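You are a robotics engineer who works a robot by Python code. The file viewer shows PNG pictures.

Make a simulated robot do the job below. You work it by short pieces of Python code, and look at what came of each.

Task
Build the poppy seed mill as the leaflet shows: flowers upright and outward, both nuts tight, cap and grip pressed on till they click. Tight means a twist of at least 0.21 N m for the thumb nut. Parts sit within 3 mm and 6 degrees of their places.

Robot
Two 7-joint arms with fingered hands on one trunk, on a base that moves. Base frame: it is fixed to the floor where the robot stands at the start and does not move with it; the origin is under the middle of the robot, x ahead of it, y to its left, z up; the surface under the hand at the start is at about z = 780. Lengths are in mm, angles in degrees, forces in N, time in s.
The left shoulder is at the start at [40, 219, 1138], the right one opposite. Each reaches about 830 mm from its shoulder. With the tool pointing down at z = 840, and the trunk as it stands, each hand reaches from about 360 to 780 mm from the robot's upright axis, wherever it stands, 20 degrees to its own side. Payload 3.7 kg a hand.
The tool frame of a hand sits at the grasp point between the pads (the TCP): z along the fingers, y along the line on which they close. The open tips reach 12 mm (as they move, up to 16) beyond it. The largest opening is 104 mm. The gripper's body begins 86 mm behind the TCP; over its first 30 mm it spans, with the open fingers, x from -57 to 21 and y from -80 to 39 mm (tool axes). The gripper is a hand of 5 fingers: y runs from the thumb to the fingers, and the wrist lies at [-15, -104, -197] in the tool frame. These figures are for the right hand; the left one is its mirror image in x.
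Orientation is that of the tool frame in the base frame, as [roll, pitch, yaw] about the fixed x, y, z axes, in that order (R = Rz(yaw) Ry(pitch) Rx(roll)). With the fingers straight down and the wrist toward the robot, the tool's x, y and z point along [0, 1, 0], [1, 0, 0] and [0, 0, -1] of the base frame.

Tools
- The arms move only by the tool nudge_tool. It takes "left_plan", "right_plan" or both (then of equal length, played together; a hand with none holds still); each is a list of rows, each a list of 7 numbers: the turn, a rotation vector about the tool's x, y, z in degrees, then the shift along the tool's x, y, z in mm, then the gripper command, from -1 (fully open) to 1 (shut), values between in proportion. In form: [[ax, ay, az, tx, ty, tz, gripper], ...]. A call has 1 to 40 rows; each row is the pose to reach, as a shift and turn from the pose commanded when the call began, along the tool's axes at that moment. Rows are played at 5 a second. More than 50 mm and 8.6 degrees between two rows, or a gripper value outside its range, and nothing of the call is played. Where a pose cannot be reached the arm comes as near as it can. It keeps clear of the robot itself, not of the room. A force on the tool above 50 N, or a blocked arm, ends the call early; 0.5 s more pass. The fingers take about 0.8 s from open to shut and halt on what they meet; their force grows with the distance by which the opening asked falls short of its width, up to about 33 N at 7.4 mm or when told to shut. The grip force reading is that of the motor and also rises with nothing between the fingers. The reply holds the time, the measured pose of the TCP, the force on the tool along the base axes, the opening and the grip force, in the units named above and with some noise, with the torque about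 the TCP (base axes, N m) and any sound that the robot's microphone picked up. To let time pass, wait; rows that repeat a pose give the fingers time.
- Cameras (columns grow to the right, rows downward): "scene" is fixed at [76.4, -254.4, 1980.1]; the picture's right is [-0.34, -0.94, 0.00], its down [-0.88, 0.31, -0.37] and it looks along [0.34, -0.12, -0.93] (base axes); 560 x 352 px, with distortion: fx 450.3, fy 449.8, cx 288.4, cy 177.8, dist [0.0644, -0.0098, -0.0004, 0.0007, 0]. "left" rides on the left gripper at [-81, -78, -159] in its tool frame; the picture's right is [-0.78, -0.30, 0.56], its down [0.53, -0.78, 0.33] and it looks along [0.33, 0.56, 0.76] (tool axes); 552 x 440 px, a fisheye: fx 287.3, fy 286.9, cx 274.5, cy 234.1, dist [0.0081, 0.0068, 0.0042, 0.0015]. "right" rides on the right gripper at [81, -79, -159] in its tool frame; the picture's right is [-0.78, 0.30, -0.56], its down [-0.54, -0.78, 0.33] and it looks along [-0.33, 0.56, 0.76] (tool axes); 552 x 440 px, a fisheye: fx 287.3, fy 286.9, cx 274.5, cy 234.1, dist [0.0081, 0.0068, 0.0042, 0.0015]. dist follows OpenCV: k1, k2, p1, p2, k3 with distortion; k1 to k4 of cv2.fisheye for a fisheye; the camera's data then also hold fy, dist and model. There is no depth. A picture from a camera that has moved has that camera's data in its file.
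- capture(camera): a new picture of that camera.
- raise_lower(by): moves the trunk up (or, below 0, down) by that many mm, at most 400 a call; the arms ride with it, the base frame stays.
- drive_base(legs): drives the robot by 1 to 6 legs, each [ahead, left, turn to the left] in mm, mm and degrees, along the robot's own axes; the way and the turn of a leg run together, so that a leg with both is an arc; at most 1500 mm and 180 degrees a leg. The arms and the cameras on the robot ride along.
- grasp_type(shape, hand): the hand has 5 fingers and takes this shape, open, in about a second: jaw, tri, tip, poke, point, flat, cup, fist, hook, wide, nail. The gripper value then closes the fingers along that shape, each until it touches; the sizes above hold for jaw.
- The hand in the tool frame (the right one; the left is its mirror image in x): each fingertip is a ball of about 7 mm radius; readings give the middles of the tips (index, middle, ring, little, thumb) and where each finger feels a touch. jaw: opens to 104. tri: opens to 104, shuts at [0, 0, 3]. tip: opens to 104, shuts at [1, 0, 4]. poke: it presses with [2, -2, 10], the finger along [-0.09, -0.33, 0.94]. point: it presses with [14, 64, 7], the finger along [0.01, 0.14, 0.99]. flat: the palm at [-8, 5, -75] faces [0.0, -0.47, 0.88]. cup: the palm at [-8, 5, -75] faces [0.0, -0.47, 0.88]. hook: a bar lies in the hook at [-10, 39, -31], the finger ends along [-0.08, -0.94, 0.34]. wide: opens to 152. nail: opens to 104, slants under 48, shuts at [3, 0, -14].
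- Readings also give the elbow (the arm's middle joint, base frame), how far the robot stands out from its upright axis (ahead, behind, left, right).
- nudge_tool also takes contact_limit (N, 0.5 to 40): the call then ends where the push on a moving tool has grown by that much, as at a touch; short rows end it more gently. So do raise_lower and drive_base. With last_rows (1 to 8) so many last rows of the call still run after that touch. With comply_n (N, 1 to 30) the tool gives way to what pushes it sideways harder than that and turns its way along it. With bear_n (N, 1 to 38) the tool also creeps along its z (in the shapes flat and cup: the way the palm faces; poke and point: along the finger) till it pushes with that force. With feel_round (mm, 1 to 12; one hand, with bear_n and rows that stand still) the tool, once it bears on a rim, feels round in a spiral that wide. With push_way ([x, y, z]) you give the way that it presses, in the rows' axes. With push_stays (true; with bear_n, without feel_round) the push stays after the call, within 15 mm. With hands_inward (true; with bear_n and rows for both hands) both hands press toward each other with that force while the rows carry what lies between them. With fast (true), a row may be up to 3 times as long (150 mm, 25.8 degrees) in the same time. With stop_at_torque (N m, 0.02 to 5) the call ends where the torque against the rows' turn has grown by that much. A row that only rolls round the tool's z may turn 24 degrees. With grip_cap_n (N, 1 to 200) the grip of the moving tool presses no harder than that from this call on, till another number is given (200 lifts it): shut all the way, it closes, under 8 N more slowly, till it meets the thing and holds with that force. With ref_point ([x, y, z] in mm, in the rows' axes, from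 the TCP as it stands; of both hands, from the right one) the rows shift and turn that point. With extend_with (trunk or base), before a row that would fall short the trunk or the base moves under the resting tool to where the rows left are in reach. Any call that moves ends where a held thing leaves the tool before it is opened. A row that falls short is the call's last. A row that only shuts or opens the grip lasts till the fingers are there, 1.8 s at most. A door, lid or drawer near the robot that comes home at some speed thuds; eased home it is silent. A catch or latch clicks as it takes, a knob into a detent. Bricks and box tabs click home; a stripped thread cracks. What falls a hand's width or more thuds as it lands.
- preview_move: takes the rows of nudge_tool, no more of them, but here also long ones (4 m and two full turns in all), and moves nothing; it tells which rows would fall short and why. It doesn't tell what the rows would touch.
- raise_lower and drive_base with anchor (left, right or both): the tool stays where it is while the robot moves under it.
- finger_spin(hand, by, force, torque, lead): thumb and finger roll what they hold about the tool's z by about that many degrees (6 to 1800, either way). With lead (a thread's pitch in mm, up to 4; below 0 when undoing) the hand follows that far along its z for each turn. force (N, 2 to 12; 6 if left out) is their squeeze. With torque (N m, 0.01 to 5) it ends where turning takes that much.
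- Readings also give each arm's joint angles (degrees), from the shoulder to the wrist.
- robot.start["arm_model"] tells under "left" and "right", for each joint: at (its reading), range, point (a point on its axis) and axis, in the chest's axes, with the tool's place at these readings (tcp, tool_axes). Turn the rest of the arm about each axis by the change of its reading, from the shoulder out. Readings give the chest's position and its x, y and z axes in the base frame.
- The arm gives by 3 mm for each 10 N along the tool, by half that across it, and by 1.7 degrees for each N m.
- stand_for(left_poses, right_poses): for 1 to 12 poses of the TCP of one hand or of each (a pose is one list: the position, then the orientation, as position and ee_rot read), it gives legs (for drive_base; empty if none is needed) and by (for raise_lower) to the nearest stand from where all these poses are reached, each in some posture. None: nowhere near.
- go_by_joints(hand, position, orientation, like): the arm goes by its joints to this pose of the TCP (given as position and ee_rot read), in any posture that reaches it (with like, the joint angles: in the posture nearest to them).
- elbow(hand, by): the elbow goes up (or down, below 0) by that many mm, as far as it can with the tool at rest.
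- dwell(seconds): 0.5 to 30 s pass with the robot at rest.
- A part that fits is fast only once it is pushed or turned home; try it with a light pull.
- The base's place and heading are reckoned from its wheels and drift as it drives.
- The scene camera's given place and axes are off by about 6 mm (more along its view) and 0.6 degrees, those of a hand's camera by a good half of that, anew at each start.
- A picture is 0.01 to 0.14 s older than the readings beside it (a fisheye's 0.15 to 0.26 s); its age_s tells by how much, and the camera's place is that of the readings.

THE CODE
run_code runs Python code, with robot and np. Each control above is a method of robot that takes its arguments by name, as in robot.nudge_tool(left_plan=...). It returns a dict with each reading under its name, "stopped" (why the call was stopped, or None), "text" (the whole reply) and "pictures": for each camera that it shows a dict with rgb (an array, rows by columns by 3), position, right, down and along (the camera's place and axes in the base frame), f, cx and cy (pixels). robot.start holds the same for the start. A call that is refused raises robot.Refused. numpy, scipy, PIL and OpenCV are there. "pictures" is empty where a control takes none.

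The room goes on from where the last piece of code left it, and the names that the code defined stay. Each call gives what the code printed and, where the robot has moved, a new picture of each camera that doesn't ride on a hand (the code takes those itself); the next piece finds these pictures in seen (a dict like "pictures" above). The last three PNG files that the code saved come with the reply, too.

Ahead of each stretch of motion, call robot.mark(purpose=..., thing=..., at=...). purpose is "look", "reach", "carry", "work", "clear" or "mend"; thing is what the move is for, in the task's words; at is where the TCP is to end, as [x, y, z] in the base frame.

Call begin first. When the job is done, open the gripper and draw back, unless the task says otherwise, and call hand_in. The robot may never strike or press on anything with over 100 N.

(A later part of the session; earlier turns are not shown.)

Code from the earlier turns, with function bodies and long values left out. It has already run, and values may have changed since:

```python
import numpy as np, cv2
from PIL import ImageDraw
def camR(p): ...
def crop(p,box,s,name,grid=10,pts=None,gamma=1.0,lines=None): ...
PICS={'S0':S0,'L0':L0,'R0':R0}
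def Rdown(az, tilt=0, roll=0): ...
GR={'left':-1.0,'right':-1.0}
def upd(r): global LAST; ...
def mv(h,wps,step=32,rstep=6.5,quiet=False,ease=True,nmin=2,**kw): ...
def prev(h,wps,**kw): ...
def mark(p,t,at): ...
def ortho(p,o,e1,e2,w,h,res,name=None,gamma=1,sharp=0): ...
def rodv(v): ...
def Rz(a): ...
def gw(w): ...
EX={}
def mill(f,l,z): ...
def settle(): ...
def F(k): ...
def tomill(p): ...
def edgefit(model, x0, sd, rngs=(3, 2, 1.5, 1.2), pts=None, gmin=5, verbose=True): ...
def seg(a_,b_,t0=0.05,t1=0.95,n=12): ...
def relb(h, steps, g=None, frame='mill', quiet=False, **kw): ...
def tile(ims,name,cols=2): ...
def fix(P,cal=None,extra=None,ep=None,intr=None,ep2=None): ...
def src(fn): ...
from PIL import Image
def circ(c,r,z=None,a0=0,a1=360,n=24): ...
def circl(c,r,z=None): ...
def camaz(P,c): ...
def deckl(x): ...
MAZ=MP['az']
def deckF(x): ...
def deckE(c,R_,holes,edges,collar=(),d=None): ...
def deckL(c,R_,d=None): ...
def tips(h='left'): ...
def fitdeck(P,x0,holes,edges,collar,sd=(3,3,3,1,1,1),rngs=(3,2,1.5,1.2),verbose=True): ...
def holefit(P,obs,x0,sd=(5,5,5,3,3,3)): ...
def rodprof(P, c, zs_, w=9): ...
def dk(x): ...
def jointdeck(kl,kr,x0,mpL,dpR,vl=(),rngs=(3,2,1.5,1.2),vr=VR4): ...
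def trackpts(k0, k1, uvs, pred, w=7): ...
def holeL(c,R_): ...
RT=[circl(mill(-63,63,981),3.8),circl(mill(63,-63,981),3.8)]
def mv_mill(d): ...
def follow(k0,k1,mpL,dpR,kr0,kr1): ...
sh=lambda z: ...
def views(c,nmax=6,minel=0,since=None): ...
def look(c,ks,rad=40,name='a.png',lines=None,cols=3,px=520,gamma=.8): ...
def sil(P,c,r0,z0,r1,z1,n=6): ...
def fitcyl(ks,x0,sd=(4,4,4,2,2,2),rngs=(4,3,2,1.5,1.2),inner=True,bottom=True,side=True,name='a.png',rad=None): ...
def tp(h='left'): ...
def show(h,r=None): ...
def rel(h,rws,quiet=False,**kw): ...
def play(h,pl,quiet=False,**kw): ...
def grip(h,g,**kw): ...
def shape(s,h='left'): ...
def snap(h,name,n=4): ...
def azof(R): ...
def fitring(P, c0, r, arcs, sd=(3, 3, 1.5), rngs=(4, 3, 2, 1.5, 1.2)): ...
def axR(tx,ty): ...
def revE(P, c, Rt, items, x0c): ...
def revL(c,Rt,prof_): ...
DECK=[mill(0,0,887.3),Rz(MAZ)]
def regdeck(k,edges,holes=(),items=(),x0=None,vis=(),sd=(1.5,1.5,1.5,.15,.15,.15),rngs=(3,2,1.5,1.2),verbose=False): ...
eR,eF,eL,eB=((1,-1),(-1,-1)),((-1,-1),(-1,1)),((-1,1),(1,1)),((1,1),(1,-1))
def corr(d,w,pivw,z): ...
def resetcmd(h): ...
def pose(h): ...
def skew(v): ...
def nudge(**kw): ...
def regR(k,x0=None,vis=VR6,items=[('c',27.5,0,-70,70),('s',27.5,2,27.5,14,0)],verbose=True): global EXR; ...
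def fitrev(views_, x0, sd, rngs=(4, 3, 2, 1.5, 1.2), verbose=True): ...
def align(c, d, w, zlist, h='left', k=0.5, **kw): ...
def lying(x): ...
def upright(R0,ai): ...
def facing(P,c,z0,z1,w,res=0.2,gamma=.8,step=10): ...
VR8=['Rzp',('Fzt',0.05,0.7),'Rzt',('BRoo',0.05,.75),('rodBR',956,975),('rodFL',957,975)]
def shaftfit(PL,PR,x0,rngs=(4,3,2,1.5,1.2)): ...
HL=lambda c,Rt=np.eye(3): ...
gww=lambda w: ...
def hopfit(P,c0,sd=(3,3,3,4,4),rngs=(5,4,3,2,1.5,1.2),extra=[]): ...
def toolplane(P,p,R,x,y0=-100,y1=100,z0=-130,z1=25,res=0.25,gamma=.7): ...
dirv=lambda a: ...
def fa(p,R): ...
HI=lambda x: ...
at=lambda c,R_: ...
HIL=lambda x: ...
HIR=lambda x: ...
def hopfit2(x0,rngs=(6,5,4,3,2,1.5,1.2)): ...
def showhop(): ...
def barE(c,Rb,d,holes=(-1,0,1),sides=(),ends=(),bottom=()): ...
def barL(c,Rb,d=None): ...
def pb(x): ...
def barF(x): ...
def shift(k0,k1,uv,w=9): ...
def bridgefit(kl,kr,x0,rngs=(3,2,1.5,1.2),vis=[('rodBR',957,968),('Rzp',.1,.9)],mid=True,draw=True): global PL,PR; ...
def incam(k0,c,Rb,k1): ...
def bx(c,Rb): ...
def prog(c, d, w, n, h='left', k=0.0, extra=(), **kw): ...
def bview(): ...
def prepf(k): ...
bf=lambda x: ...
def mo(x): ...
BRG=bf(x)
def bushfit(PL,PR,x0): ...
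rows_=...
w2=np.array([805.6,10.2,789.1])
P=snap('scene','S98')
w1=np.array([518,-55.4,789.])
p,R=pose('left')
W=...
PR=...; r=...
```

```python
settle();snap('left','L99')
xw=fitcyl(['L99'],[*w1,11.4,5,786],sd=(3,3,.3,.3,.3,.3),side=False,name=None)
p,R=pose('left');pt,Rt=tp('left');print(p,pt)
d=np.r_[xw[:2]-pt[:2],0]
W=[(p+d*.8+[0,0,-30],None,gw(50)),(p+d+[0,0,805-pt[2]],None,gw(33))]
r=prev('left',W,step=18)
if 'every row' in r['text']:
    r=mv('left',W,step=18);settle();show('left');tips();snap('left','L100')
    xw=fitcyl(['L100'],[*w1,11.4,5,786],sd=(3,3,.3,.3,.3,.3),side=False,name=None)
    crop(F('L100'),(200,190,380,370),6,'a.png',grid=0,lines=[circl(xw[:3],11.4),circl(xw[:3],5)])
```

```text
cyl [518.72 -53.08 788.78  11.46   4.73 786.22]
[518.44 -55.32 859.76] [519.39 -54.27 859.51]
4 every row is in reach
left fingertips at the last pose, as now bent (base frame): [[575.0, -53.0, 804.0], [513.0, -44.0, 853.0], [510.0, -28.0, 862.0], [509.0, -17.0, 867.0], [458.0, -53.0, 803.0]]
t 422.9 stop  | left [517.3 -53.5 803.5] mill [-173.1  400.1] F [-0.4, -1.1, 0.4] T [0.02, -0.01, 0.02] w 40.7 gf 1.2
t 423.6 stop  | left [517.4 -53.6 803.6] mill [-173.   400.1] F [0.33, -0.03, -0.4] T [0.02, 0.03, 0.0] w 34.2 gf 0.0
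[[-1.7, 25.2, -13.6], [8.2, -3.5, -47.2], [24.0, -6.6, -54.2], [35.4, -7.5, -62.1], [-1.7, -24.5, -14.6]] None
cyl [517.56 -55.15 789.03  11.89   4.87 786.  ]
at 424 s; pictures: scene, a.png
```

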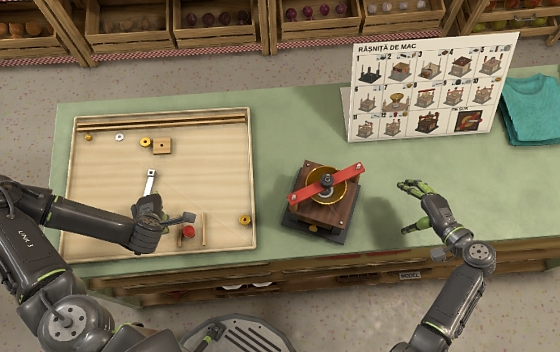

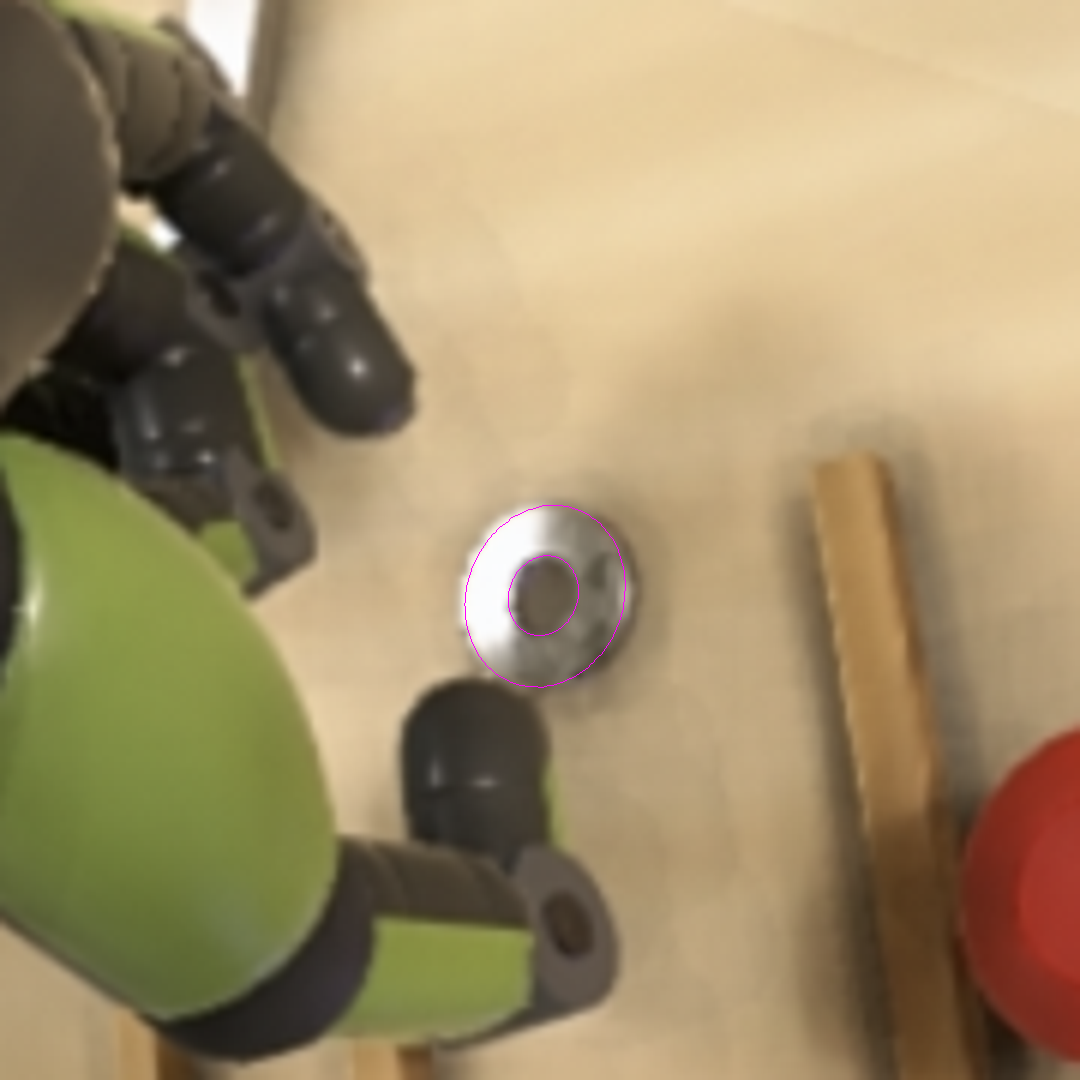

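```python
r=relb('left',[[0,0,z] for z in(-6,-12,-17,-20)],frame='base',contact_limit=4)
g=GR['left']
r=rel('left',[[0,0,0,0,0,0,g]]*4,bear_n=3);print(r['text'][:300]);tips()
snap('left','L101');crop(F('L101'),(200,190,380,370),6,'a.png',grid=0)
```

```text
t 424.8 stop  | left [518.7 -53.1 785.8] mill [-172.3  401.2] F [-0.7, -0.4, 0.5] T [0.0, 0.03, -0.01] w 34.1 gf 0.0
t 426.0 stop  | left [517.3 -53.8 780.8] mill [-173.   399.8] F [0.0, -0.22, -0.1] T [0.01, 0.0, 0.01] w 34.1 gf 0.0
t: 426.0
left_position: [517.2, -53.2, 780.7]
left_ee_rot: [180.0, 0.0, 89.9]
left_wrist_force: [-0.5, 0.4, 0.4]
left_mean force: [0.0, -0.22, -0.1]
left_wrist_torque: [0.01, 0.0, 0.01]
left_grip_width: 34.1
left_gripper_force: 0.0
left_shape: nail
left_fingertips: [[-1.7, 25.2, -13.6], [8.2, -3.5, 
[[-1.7, 25.2, -13.6], [8.2, -3.5, -47.2], [24.0, -6.6, -54.2], [35.4, -7.5, -62.1], [-1.3, -23.5, -15.0]] None
at 426 s; pictures: scene, a.png
```

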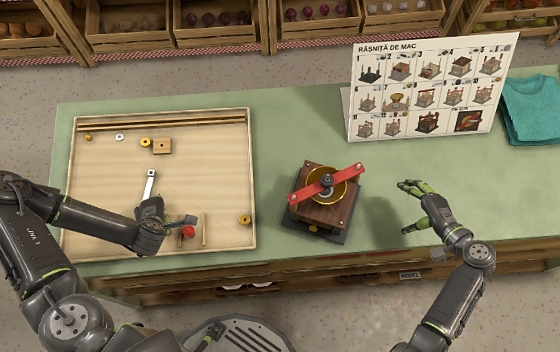

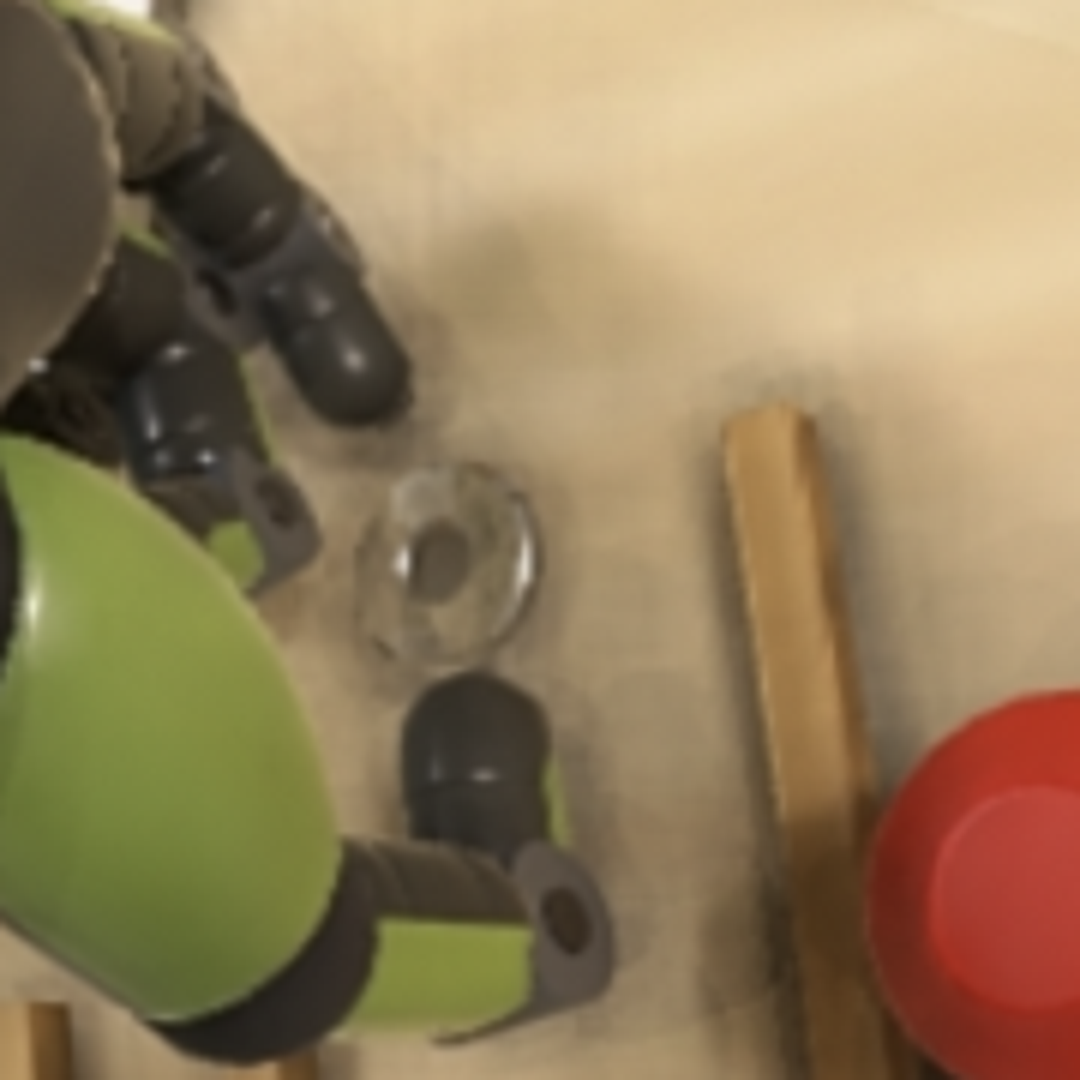

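```python
r=rel('left',[[0,0,0,0,0,0,g]]*6,bear_n=3);print(r['text'][:260]);tips()
```

```text
t 427.4 stop  | left [519.4 -55.  778.6] mill [-170.6  400.2] F [0.19, 0.43, 1.72] T [-0.01, -0.09, 0.02] w 33.4 gf 0.2
    left_touch : [[-6.3, 19.3, -6.5], None, None, None, None]
t: 427.4
left_position: [517.9, -53.5, 778.5]
left_ee_rot: [179.8, 0.1, 89.9]
left_wrist_force: [0.8, 0.3, 4.4]
left_mean force: [0.19, 0.43, 1.72]
left_wrist_torque: [-0.01, -0.09, 0.02]
left_grip_width: 33.4
left_gripper_force: 0.2
left_shape: nail
left_fing
[[-1.6, 23.3, -13.5], [8.2, -3.5, -47.2], [24.0, -6.6, -54.2], [35.4, -7.5, -62.1], [-1.3, -23.5, -15.0]] [[-6.3, 19.3, -6.5], None, None, None, None]
at 427 s; pictures: scene
```

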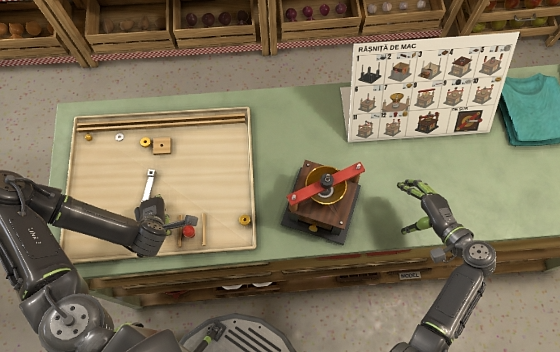

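```python
r=rel('left',[[0,0,0,0,0,0,1]]*8,bear_n=3,grip_cap_n=5);print(r['text'][:260]);tips()
snap('left','L102');crop(F('L102'),(220,220,340,340),9,'a.png',grid=0)
```

```text
t 429.4 stop  | left [517.8 -55.5 779. ] mill [-171.5  398.8] F [0.3, 0.13, 3.39] T [-0.01, -0.01, 0.05] w 17.5 gf 5.3
    left_touch : [[-1.0, 10.7, -7.7], None, None, None, [-2.0, -12.1, -8.6]]
t: 429.4
left_position: [516.8, -53.8, 779.5]
left_ee_rot: [180.0, 0.1, 89.8]
left_wrist_force: [-0.2, -0.7, 3.3]
left_mean force: [0.3, 0.13, 3.39]
left_wrist_torque: [-0.01, -0.01, 0.05]
left_grip_width: 17.5
left_gripper_force: 5.3
left_shape: nail
left_fin
[[-3.4, 16.0, -13.7], [9.1, -4.6, -56.2], [25.0, -6.8, -62.8], [36.6, -7.4, -67.7], [-3.0, -17.3, -14.5]] [[-1.0, 10.7, -7.7], None, None, None, [-2.0, -12.1, -8.6]]
at 429 s; pictures: scene, a.png
```

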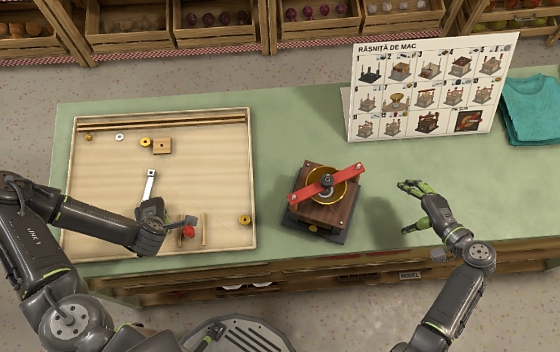

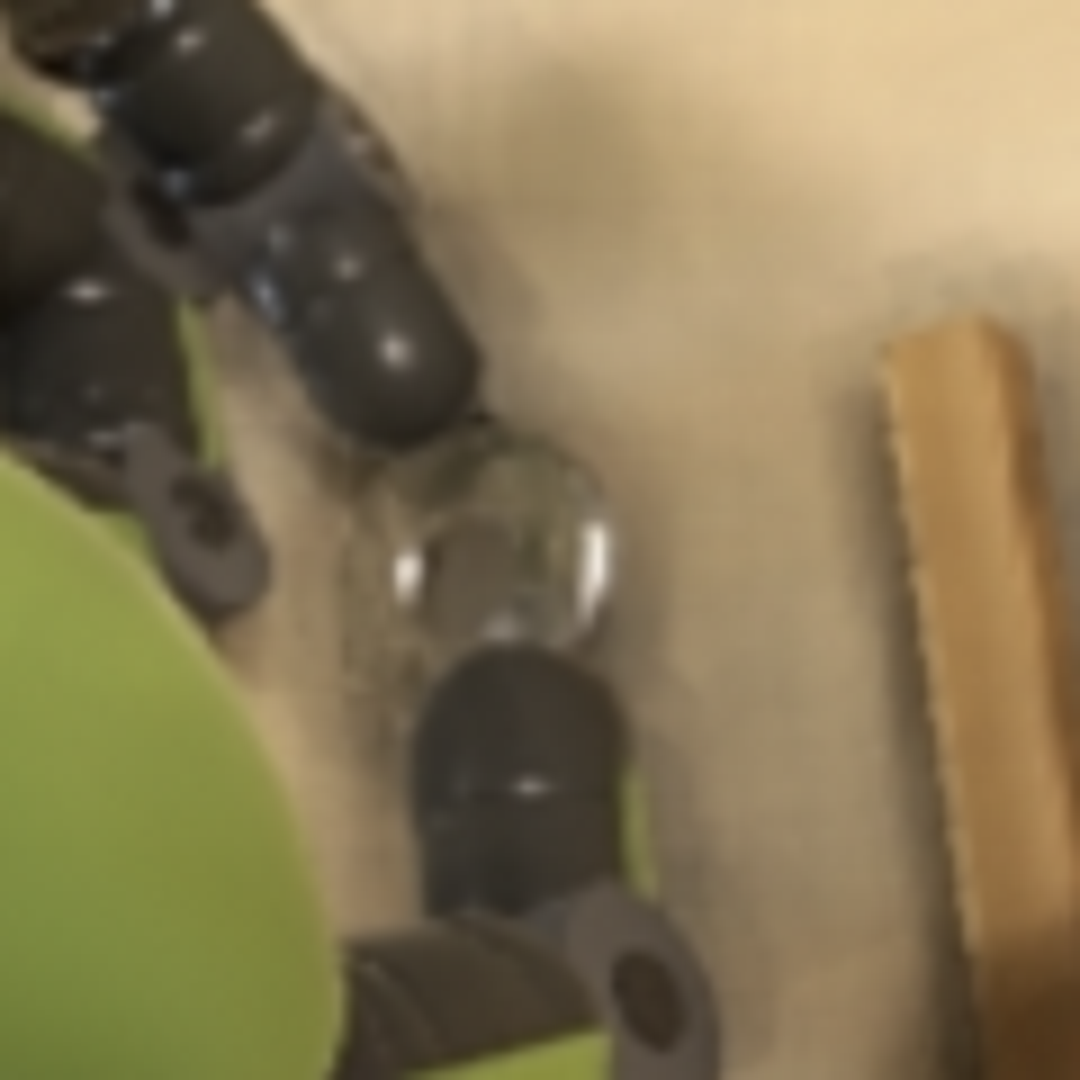

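```python
mark('carry','washer',mill(-63,63,960))
r=rel('left',[[0,0,0,0,0,-z,1] for z in(8,16,24,32)]);settle();resetcmd('left');show('left');tips()
snap('left','L103');crop(F('L103'),(220,220,340,340),9,'a.png',grid=0)
```

```text
t 430.5 stop  | left [518.8 -54.2 811.5] mill [-171.5  400.4] F [-0.2, 0.7, -0.6] T [-0.01, -0.02, 0.0] w 17.0 gf 5.7
    left_touch : [[0.9, 9.5, -7.9], None, None, None, [1.0, -12.5, -6.3]]
t 431.0 stop  | left [518.8 -54.4 811.3] mill [-171.4  400.3] F [0.14, 0.41, -0.34] T [0.0, 0.04, -0.02] w 17.0 gf 5.4
    left_touch : [[0.9, 10.1, -8.5], None, None, None, [0.9, -12.0, -7.2]]
[[-3.5, 15.2, -14.0], [10.0, -3.0, -56.8], [24.7, -5.1, -64.0], [37.3, -5.4, -69.8], [-2.9, -18.2, -14.2]] [[0.9, 10.1, -8.5], None, None, None, [0.9, -12.0, -7.2]]
at 431 s; pictures: scene, a.png
```

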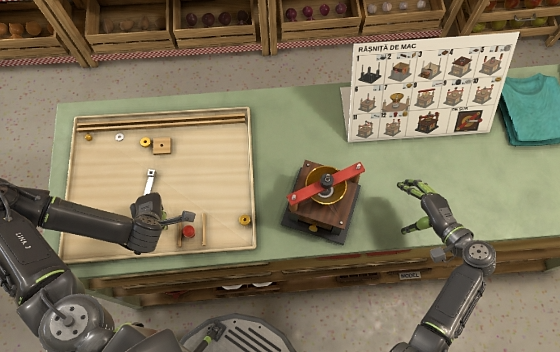

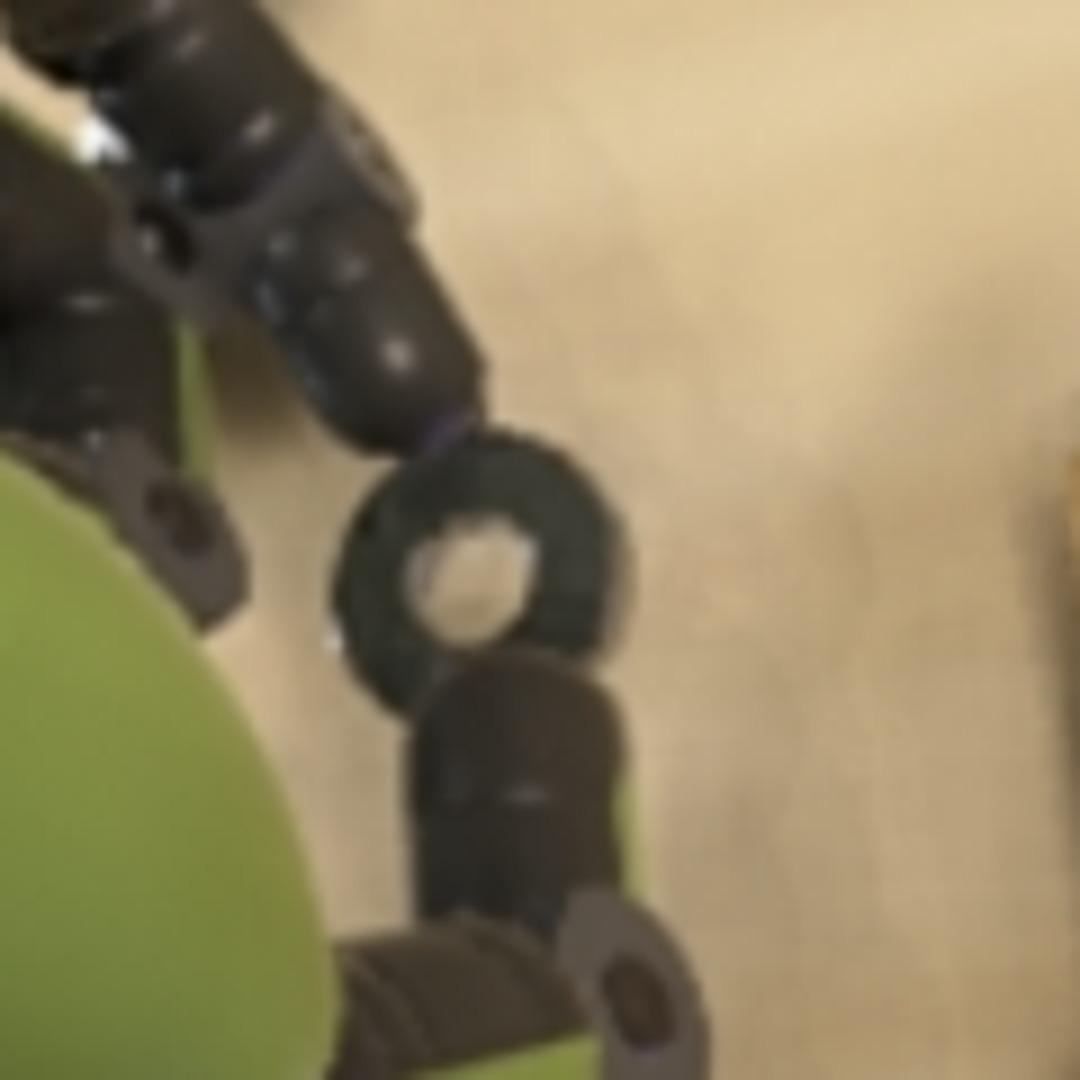

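```python
def inhand(k,items,x0,sd,prof_,box=(220,220,340,340),name='a.png',s=9,rngs=(4,3,2,1.5,1.2)):
    # body of revolution in the tool frame; x: centre in tool axes, tilts about tool x,y; its own z points up (toward the palm)
    P=fix(prepf(k));pt,Rt=PICS[k]['tool']
    fr=lambda x:(pt+Rt@np.array(x[:3]),Rt@rodv([x[3],x[4],0])@np.diag([1,-1,-1.]))
    x=edgefit(lambda x:revE(P,*fr(x),items(x),0),x0,sd,rngs=rngs)
    if name: crop(P,box,s,name,grid=0,gamma=.7,lines=revL(*fr(x),prof_(x)))
    return x
xi=inhand('L103',lambda x:[('c',11.6,0,70,290,20),('c',4.8,0,-80,80,10),('c',4.8,-3,120,240,8),('c',11.6,-3,5,70,8)],[1,-1,-9,0,0],[2,2,1,8,15],lambda x:[(11.6,0),(4.8,0),(11.6,-3),(4.8,-3)])
```

```text
x [-1.07 -0.81 -8.77 -3.56  8.57] sd [0.42 0.44 0.83 2.12 2.26]
  edge res ['0.1/0.4/19', '0.2/0.4/10', '0.1/0.5/6', '-0.1/0.5/8']
at 431 s; pictures: a.png
```

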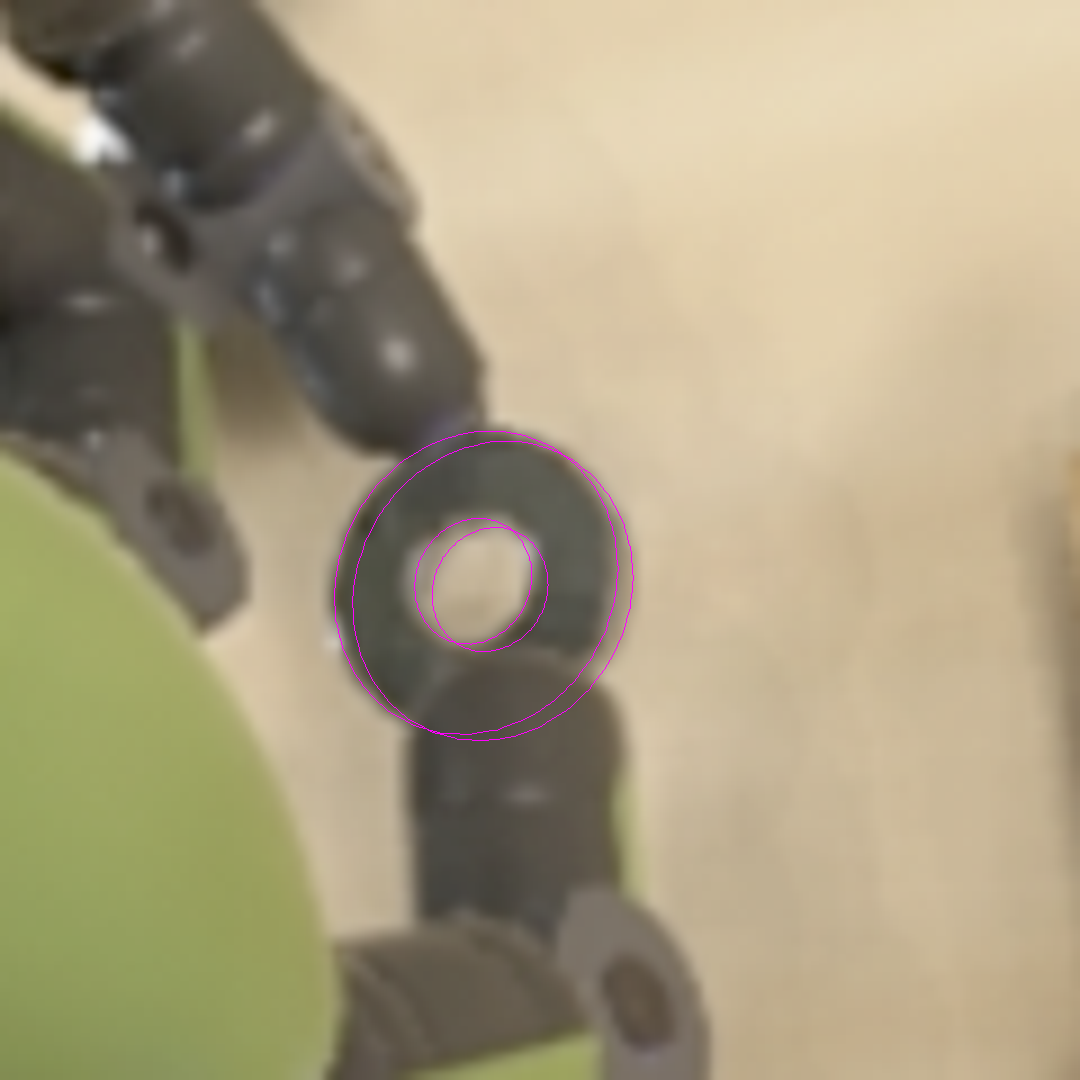

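```python
p,R=pose('left');Rm=Rdown(7.5);T_=mill(-63,63,987)-Rm@np.array([-1.1,-0.8,-5.8])
W=[(p+[-3,-8,45],None,None),([470,-215,965],Rdown(3),None),([408,-360,1003],Rdown(7),None),(T_+[0,0,10],Rm,None),(T_,Rm,None)]
r=mv('left',W,step=25);settle();snap('left','L104');snap('right','R104');show('left');tips()
PR=regR('R104',vis=VR8,verbose=False)
crop(PR,(0,50,80,140),10,'b.png',grid=0,gamma=0.7,lines=RT)
crop(F('L104'),(200,170,450,400),5,'a.png',grid=0,gamma=0.8,lines=barL(*BRG)+RT)
```

```text
t 436.4 stop  | left [ 399.  -386.1  978.9] mill [-63.4  64.5] F [0.5, 0.1, 0.3] T [0.03, 0.01, 0.0] w 16.9 gf 4.8
    left_touch : [[0.5, 10.7, -8.4], None, None, None, [1.6, -12.2, -7.5]]
t 436.9 stop  | left [ 398.9 -386.2  979. ] mill [-63.4  64.4] F [-0.11, -0.31, 0.04] T [-0.02, 0.0, 0.0] w 16.7 gf 5.2
    left_touch : [[1.3, 10.2, -8.0], None, None, None, [1.4, -11.6, -7.2]]
[[-3.5, 15.2, -14.0], [10.0, -3.0, -56.8], [24.7, -5.1, -64.0], [37.3, -5.4, -69.8], [-1.9, -17.6, -14.1]] [[1.3, 10.2, -8.0], None, None, None, [1.4, -11.6, -7.2]]
at 437 s; pictures: scene, b.png, a.png
```

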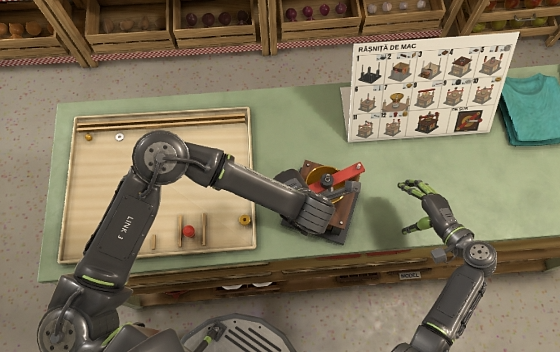

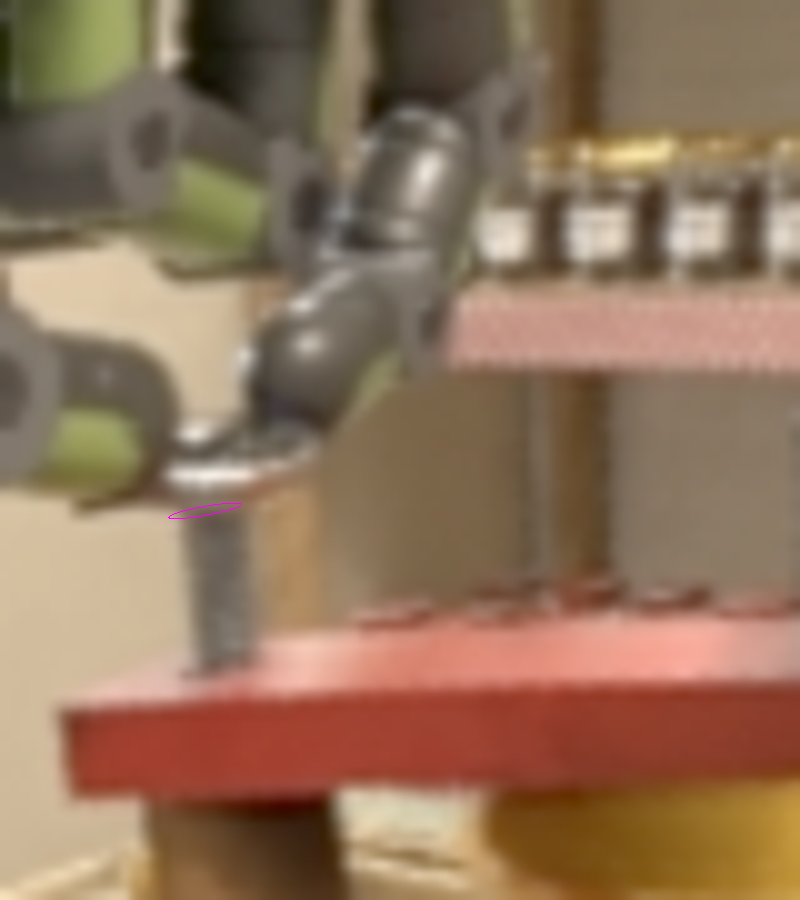

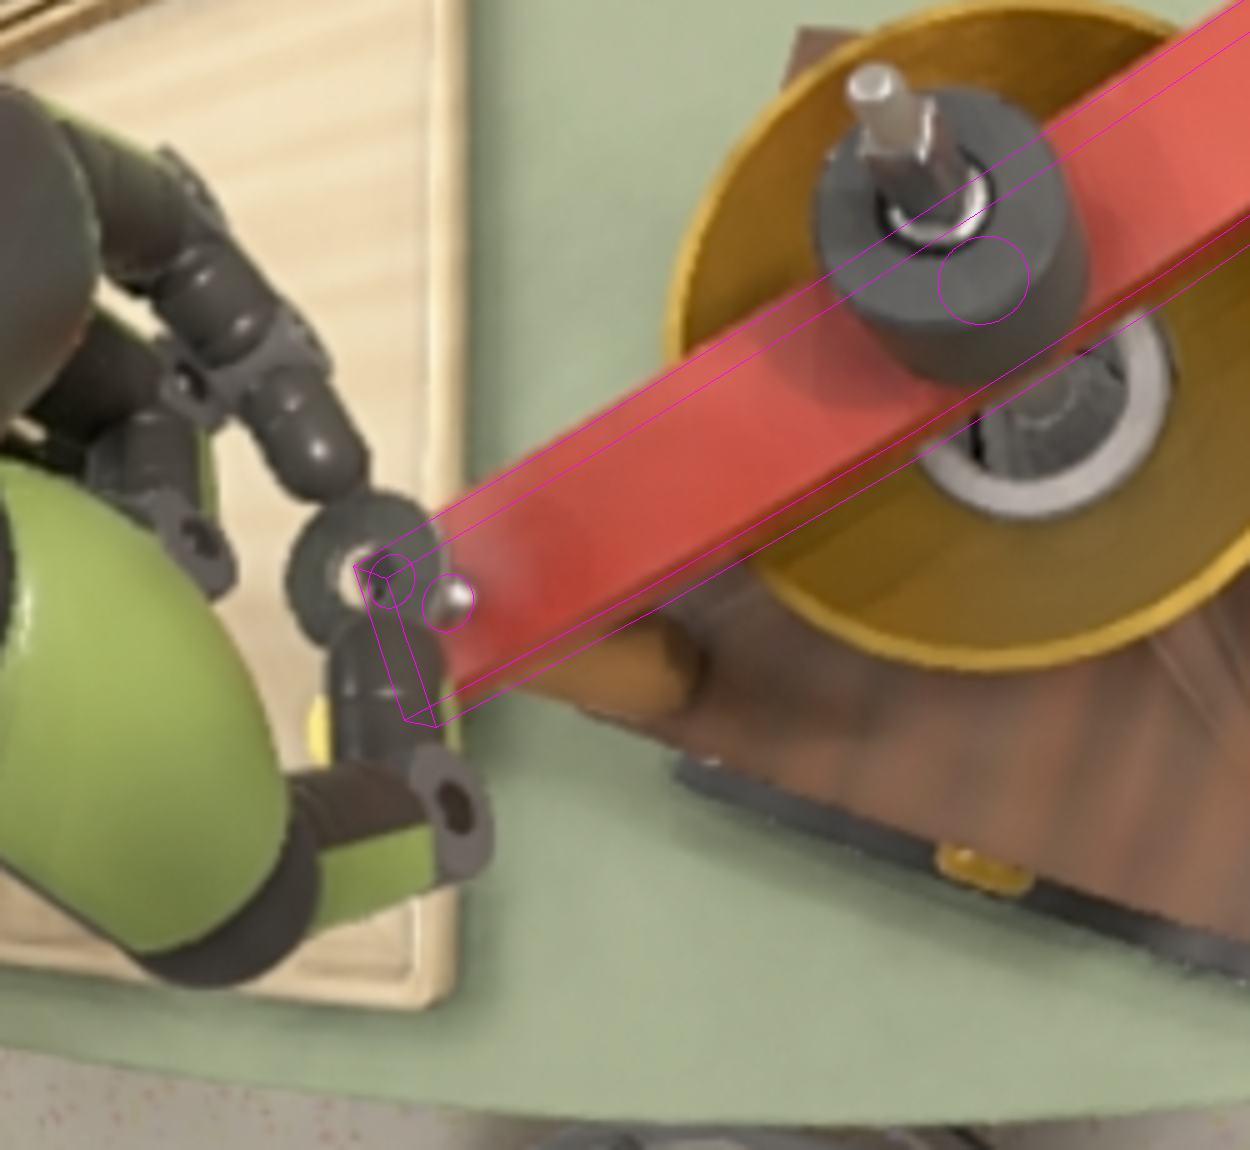

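```python
def regB(k,far=(),near=(),ends=(),rods=(),deck=(),extra=lambda Q:[],x0=None,sd=(2,2,2,.2,.2,.2),verbose=True):
    P0=prepf(k);c,Rb=BRG;T=lambda X:c+np.asarray(X,float)@Rb.T
    s=1 if (Rb.T@(fix(P0)['position']-c))[1]<0 else -1
    E=[T(seg([a,s*13.24,0],[b,s*13.24,0],0,1,10)) for a,b in far]+[T(seg([a,-s*13.24,-9.15],[b,-s*13.24,-9.15],0,1,10)) for a,b in near]+[T(seg([k_*102.1,-13.2,0],[k_*102.1,13.2,0],.15,.85,5)) for k_ in ends]
    E+=[circ(mill(q*63,-q*63,0),3.3,981.5,n=10) for q in rods]+(deckE(*DECK,[],list(deck)) if deck else [])
    def mo(x):
        Q=fix(P0,extra=x);return [(Q,e) for e in E]+extra(Q)
    EX[k]=edgefit(mo,np.zeros(6) if x0 is None else x0,sd,verbose=verbose);return F(k)
BRG=(mill(-0.2,0.3,964.1),Rz(MAZ-45-0.1))
bushE=lambda Q:revE(Q,mill(0,0,964.1),np.eye(3),[('c',15.9,22,100,260,14),('c',15.9,0.5,-50,50,8)],0)
PL=regB('L104',far=[(-80,-52),(30,80)],near=[(-80,-60),(-45,-25),(25,70)],deck=[(*eF,.15,.9)],extra=bushE)
xi=inhand('L104',lambda x:[('c',11.6,0,70,290,20),('c',4.8,0,-80,80,10),('c',4.8,-3,120,240,8)],xi,[2,2,.3,4,6],lambda x:[(11.6,0),(4.8,0),(11.6,-3),(4.8,-3)],name=None)
def toolfr(k,x):
    A=fix(PICS[k]);B=F(k);D=camR(B).T@camR(A);pt,Rt=PICS[k]['tool']
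    return B['position']+D@(pt+Rt@np.array(x[:3])-A['position']),D@Rt@rodv([x[3],x[4],0])@np.diag([1,-1,-1.])
cw,Rw=toolfr('L104',xi);print('washer top',tomill(cw),'bottom',tomill(cw-3*Rw[:,2]))
Lw=revL(cw,Rw,[(11.6,0),(4.8,0),(11.6,-3),(4.8,-3)])
crop(PR,(0,75,50,125),16,'b.png',grid=0,gamma=0.8,lines=RT+Lw)
crop(PL,(245,255,315,325),14,'a.png',grid=0,gamma=0.7,lines=barL(*BRG)+RT+Lw)
```

```text
x [ 0.89  0.47 -1.53 -0.04  0.03 -0.19] sd [0.59 0.51 0.54 0.13 0.17 0.07]
  edge res ['0.1/0.2/9', '-0.0/0.3/10', '-0.2/0.2/10', '-0.1/0.2/10', '0.1/0.1/10', '0.0/0.4/14', '0.3/0.7/12', '-0.2/0.5/8']
x [-0.98 -0.56 -8.78 -1.96  7.87] sd [0.23 0.23 0.29 1.99 2.08]
  edge res ['0.1/0.4/19', '0.0/0.6/10', '0.1/0.2/8']
washer top [-63.53  61.39 988.12] bottom [-63.73  61.75 985.15]
at 437 s; pictures: b.png, a.png
```

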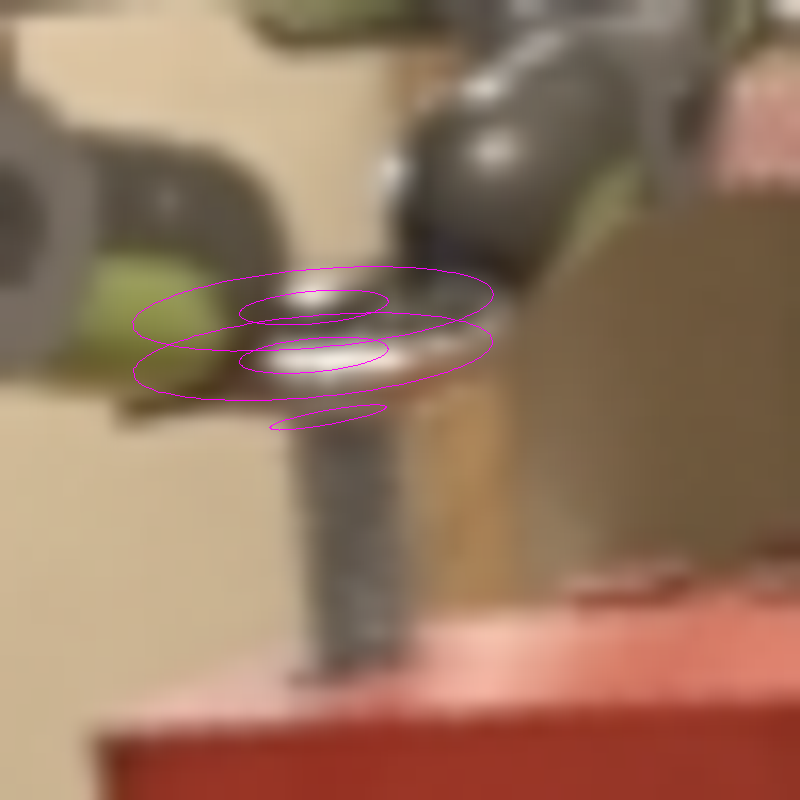

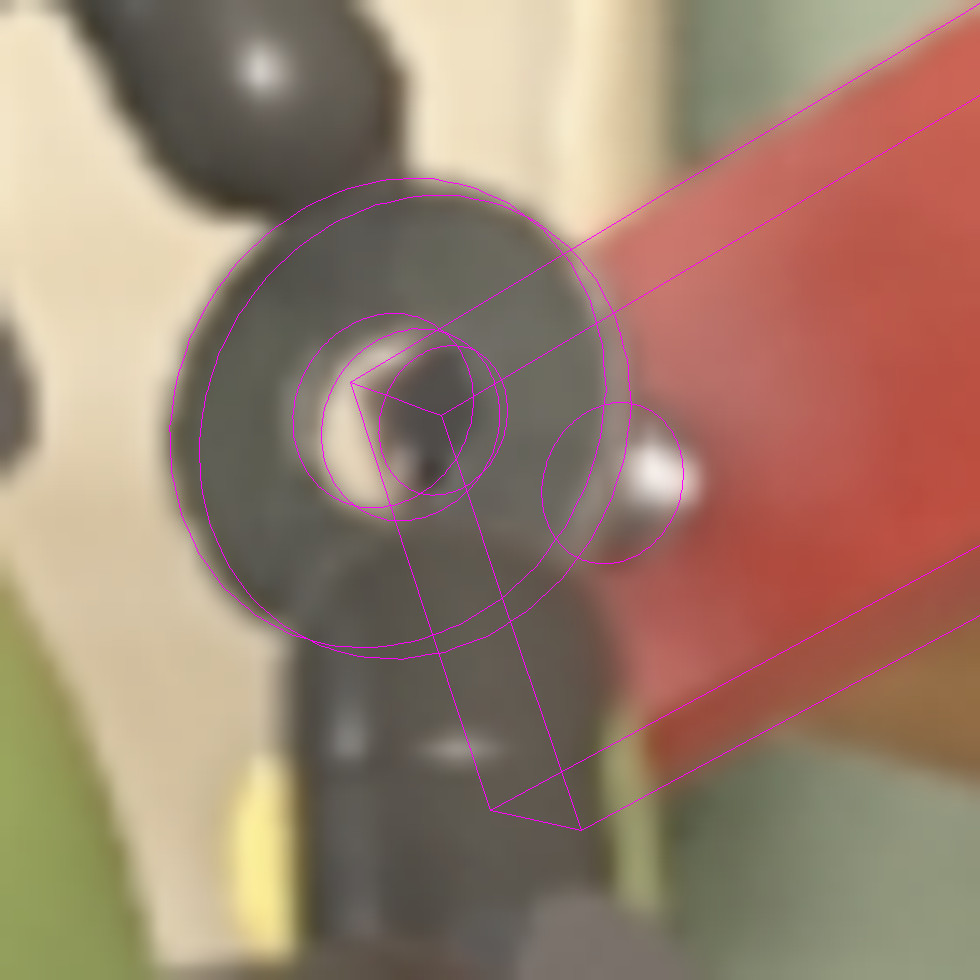

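```python
r=relb('left',[[0.7,0.8,-0.7]]+[[0.7,0.8,z] for z in(-2.5,-4.5,-6.5,-9,-12,-15,-17,-18.5,-20,-21.5)],contact_limit=2)
settle();snap('left','L105');snap('right','R105');show('left');tips()
PR=regR('R105',vis=VR8,verbose=False)
crop(PR,(0,70,70,140),12,'b.png',grid=0,gamma=0.7)
crop(F('L105'),(230,240,330,340),9,'a.png',grid=0,gamma=0.7)
```

```text
t 439.9 stop stopped in row 11 (left hand): the force on the tool changed by as muc | left [ 399.1 -385.9  959.7] mill [-63.4  64.8] F [-0.5, 0.9, 1.5] T [-0.02, 0.01, 0.03] w 16.7 gf 4.9
    left_touch : [[1.8, 11.3, -7.6], None, None, None, [0.2, -10.8, -7.8]]
t 440.4 stop  | left [ 398.7 -386.   960. ] mill [-63.6  64.5] F [-0.03, 0.19, 1.46] T [0.0, -0.02, 0.04] w 16.7 gf 5.2
    left_touch : [[1.1, 10.7, -8.8], None, None, None, [0.4, -10.7, -8.4]]
[[-3.5, 15.2, -14.0], [10.0, -3.0, -56.8], [24.7, -5.1, -64.0], [37.3, -5.4, -69.8], [-2.3, -17.5, -15.3]] [[1.1, 10.7, -8.8], None, None, None, [0.4, -10.7, -8.4]]
at 440 s; pictures: scene, b.png, a.png
```

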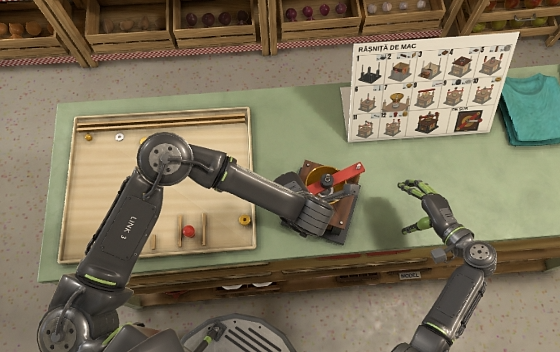

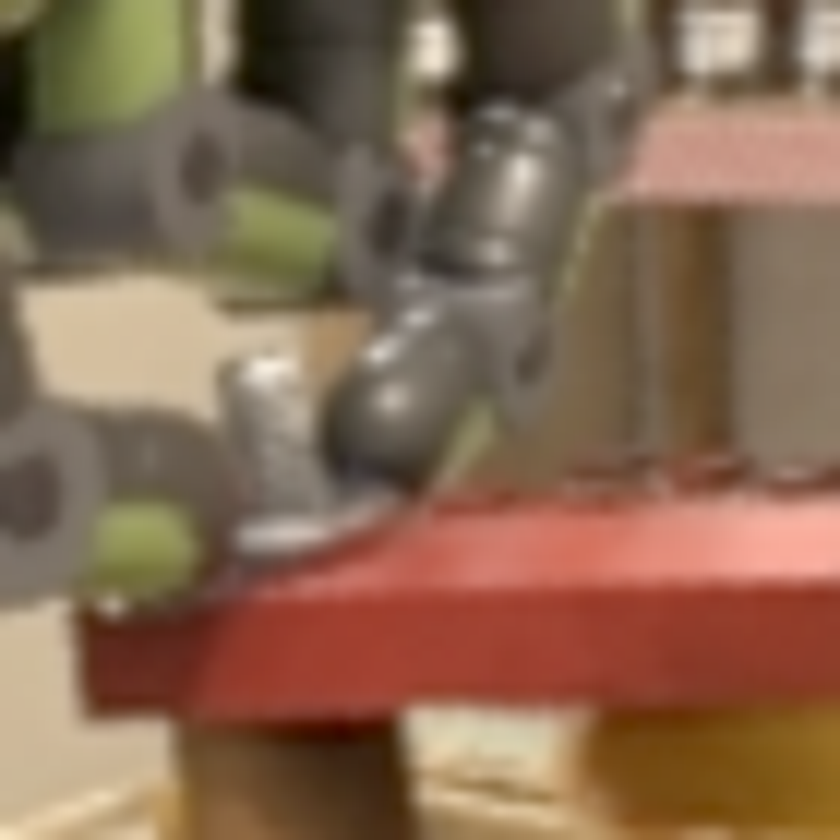

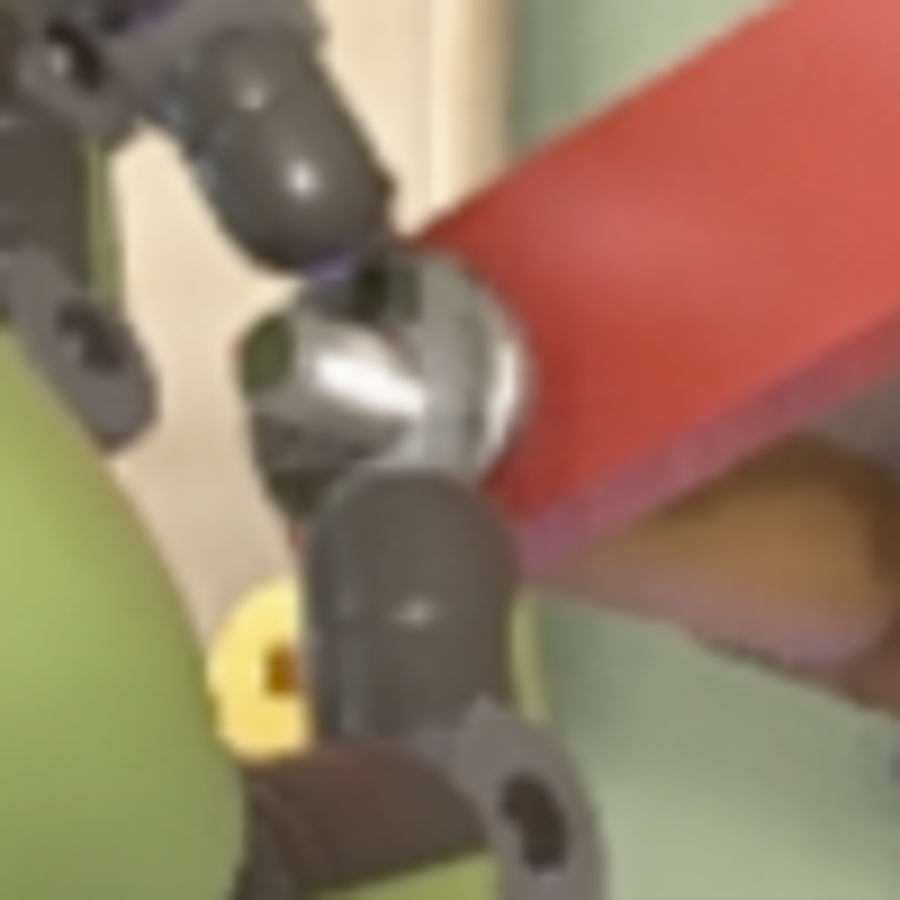

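```python
def gmap(k,x0,x1,y0,y1,z,res=0.4):
    im=Image.fromarray(ortho(F(k),[x1,y1,z],[0,-1,0],[-1,0,0],y1-y0,x1-x0,res,gamma=.8));d=ImageDraw.Draw(im)
    for X in range(x0,x1,20):
        for Y in range(y0,y1,20):
            u,v=(y1-Y)/res,(x1-X)/res;d.ellipse([u-1,v-1,u+1,v+1],fill=(0,0,255))
            if X%40==0 and Y%40==0: d.text((u,v),'%d,%d'%(X,Y),fill=(0,0,255))
    d.text((3,3),k,fill=(255,0,0));return im
tile([gmap(k,700,900,-140,140,795) for k in('L28','L47','L99','L63')],'a.png',2)
for az in(40,55,65,75,90): print(az,fa(np.array([806,10.6,779.]),Rdown(az)),fa(np.array([760,-58,797.]),Rdown(az)),fa(np.array([831,95,790.]),Rdown(az)))
print(LAST['left_joint angles']);print([(j['range']) for j in robot.start['arm_model']['left']['joints']] if 'joints' in robot.start['arm_model']['left'] else robot.start['arm_model']['left'])
```

```text
40 (39, [70, 67, -103, 64, -125, 65, -70]) (38, [76, 63, -106, 75, -126, 75, -61]) (42, [69, 74, -103, 61, -122, 57, -80])
55 (42, [70, 61, -101, 56, -120, 73, -64]) (35, [79, 58, -110, 67, -117, 80, -53]) (46, [68, 69, -101, 53, -117, 66, -72])
65 (39, [72, 57, -105, 48, -113, 76, -60]) (32, [80, 54, -114, 60, -110, 83, -48]) (43, [68, 65, -100, 45, -114, 71, -69])
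75 (36, [72, 52, -108, 38, -106, 79, -58]) (30, [81, 50, -116, 52, -102, 85, -44]) (32, [56, 58, -69, 34, -130, 81, -70])
90 None (26, [79, 43, -121, 37, -89, 88, -41]) None
[106.8, 10.0, -115.3, 93.2, -98.6, 95.9, -40.0]
{'at': [99.31, 19.35, -78.96, 84.1, -115.99, 88.43, -117.43], 'range': [[-66.0, 170.0], [-23.0, 147.0], [-147.0, 147.0], [2.0, 144.0], [-164.0, 164.0], [-115.0, 115.0], [-172.0, 172.0]], 'point': [[38.3, 152.4, 0.4], [38.3, 220.9, 0.3], [126.8, 252.5, 14.9], [339.3, 307.6, 53.9], [393.2, 233.0, 80.6], [469.6, 56.5, 132.0], [502.8, 56.4, 88.1]], 'axis': [[0.0, -1.0, 0.0016], [-0.1634, 0.0016, 0.9866], [-0.9308, -0.3316, -0.1536], [0.2229, -0.1822, -0.9577], [-0.3837, 0.8867, -0.258], [0.7078, 0.4618, 0.5345], [-0.6034, 0.0018, 0.7974]], 'slides': [False, False, False, False, False, False, False], 'tcp': [574.4, 41.0, -65.0], 'tool_axes': [[0.0001, 1.0, -0.0022], [1.0, -0.0001, 0.002], [0.002, -0.0022, -1.0]]}
at 440 s; pictures: a.png
```

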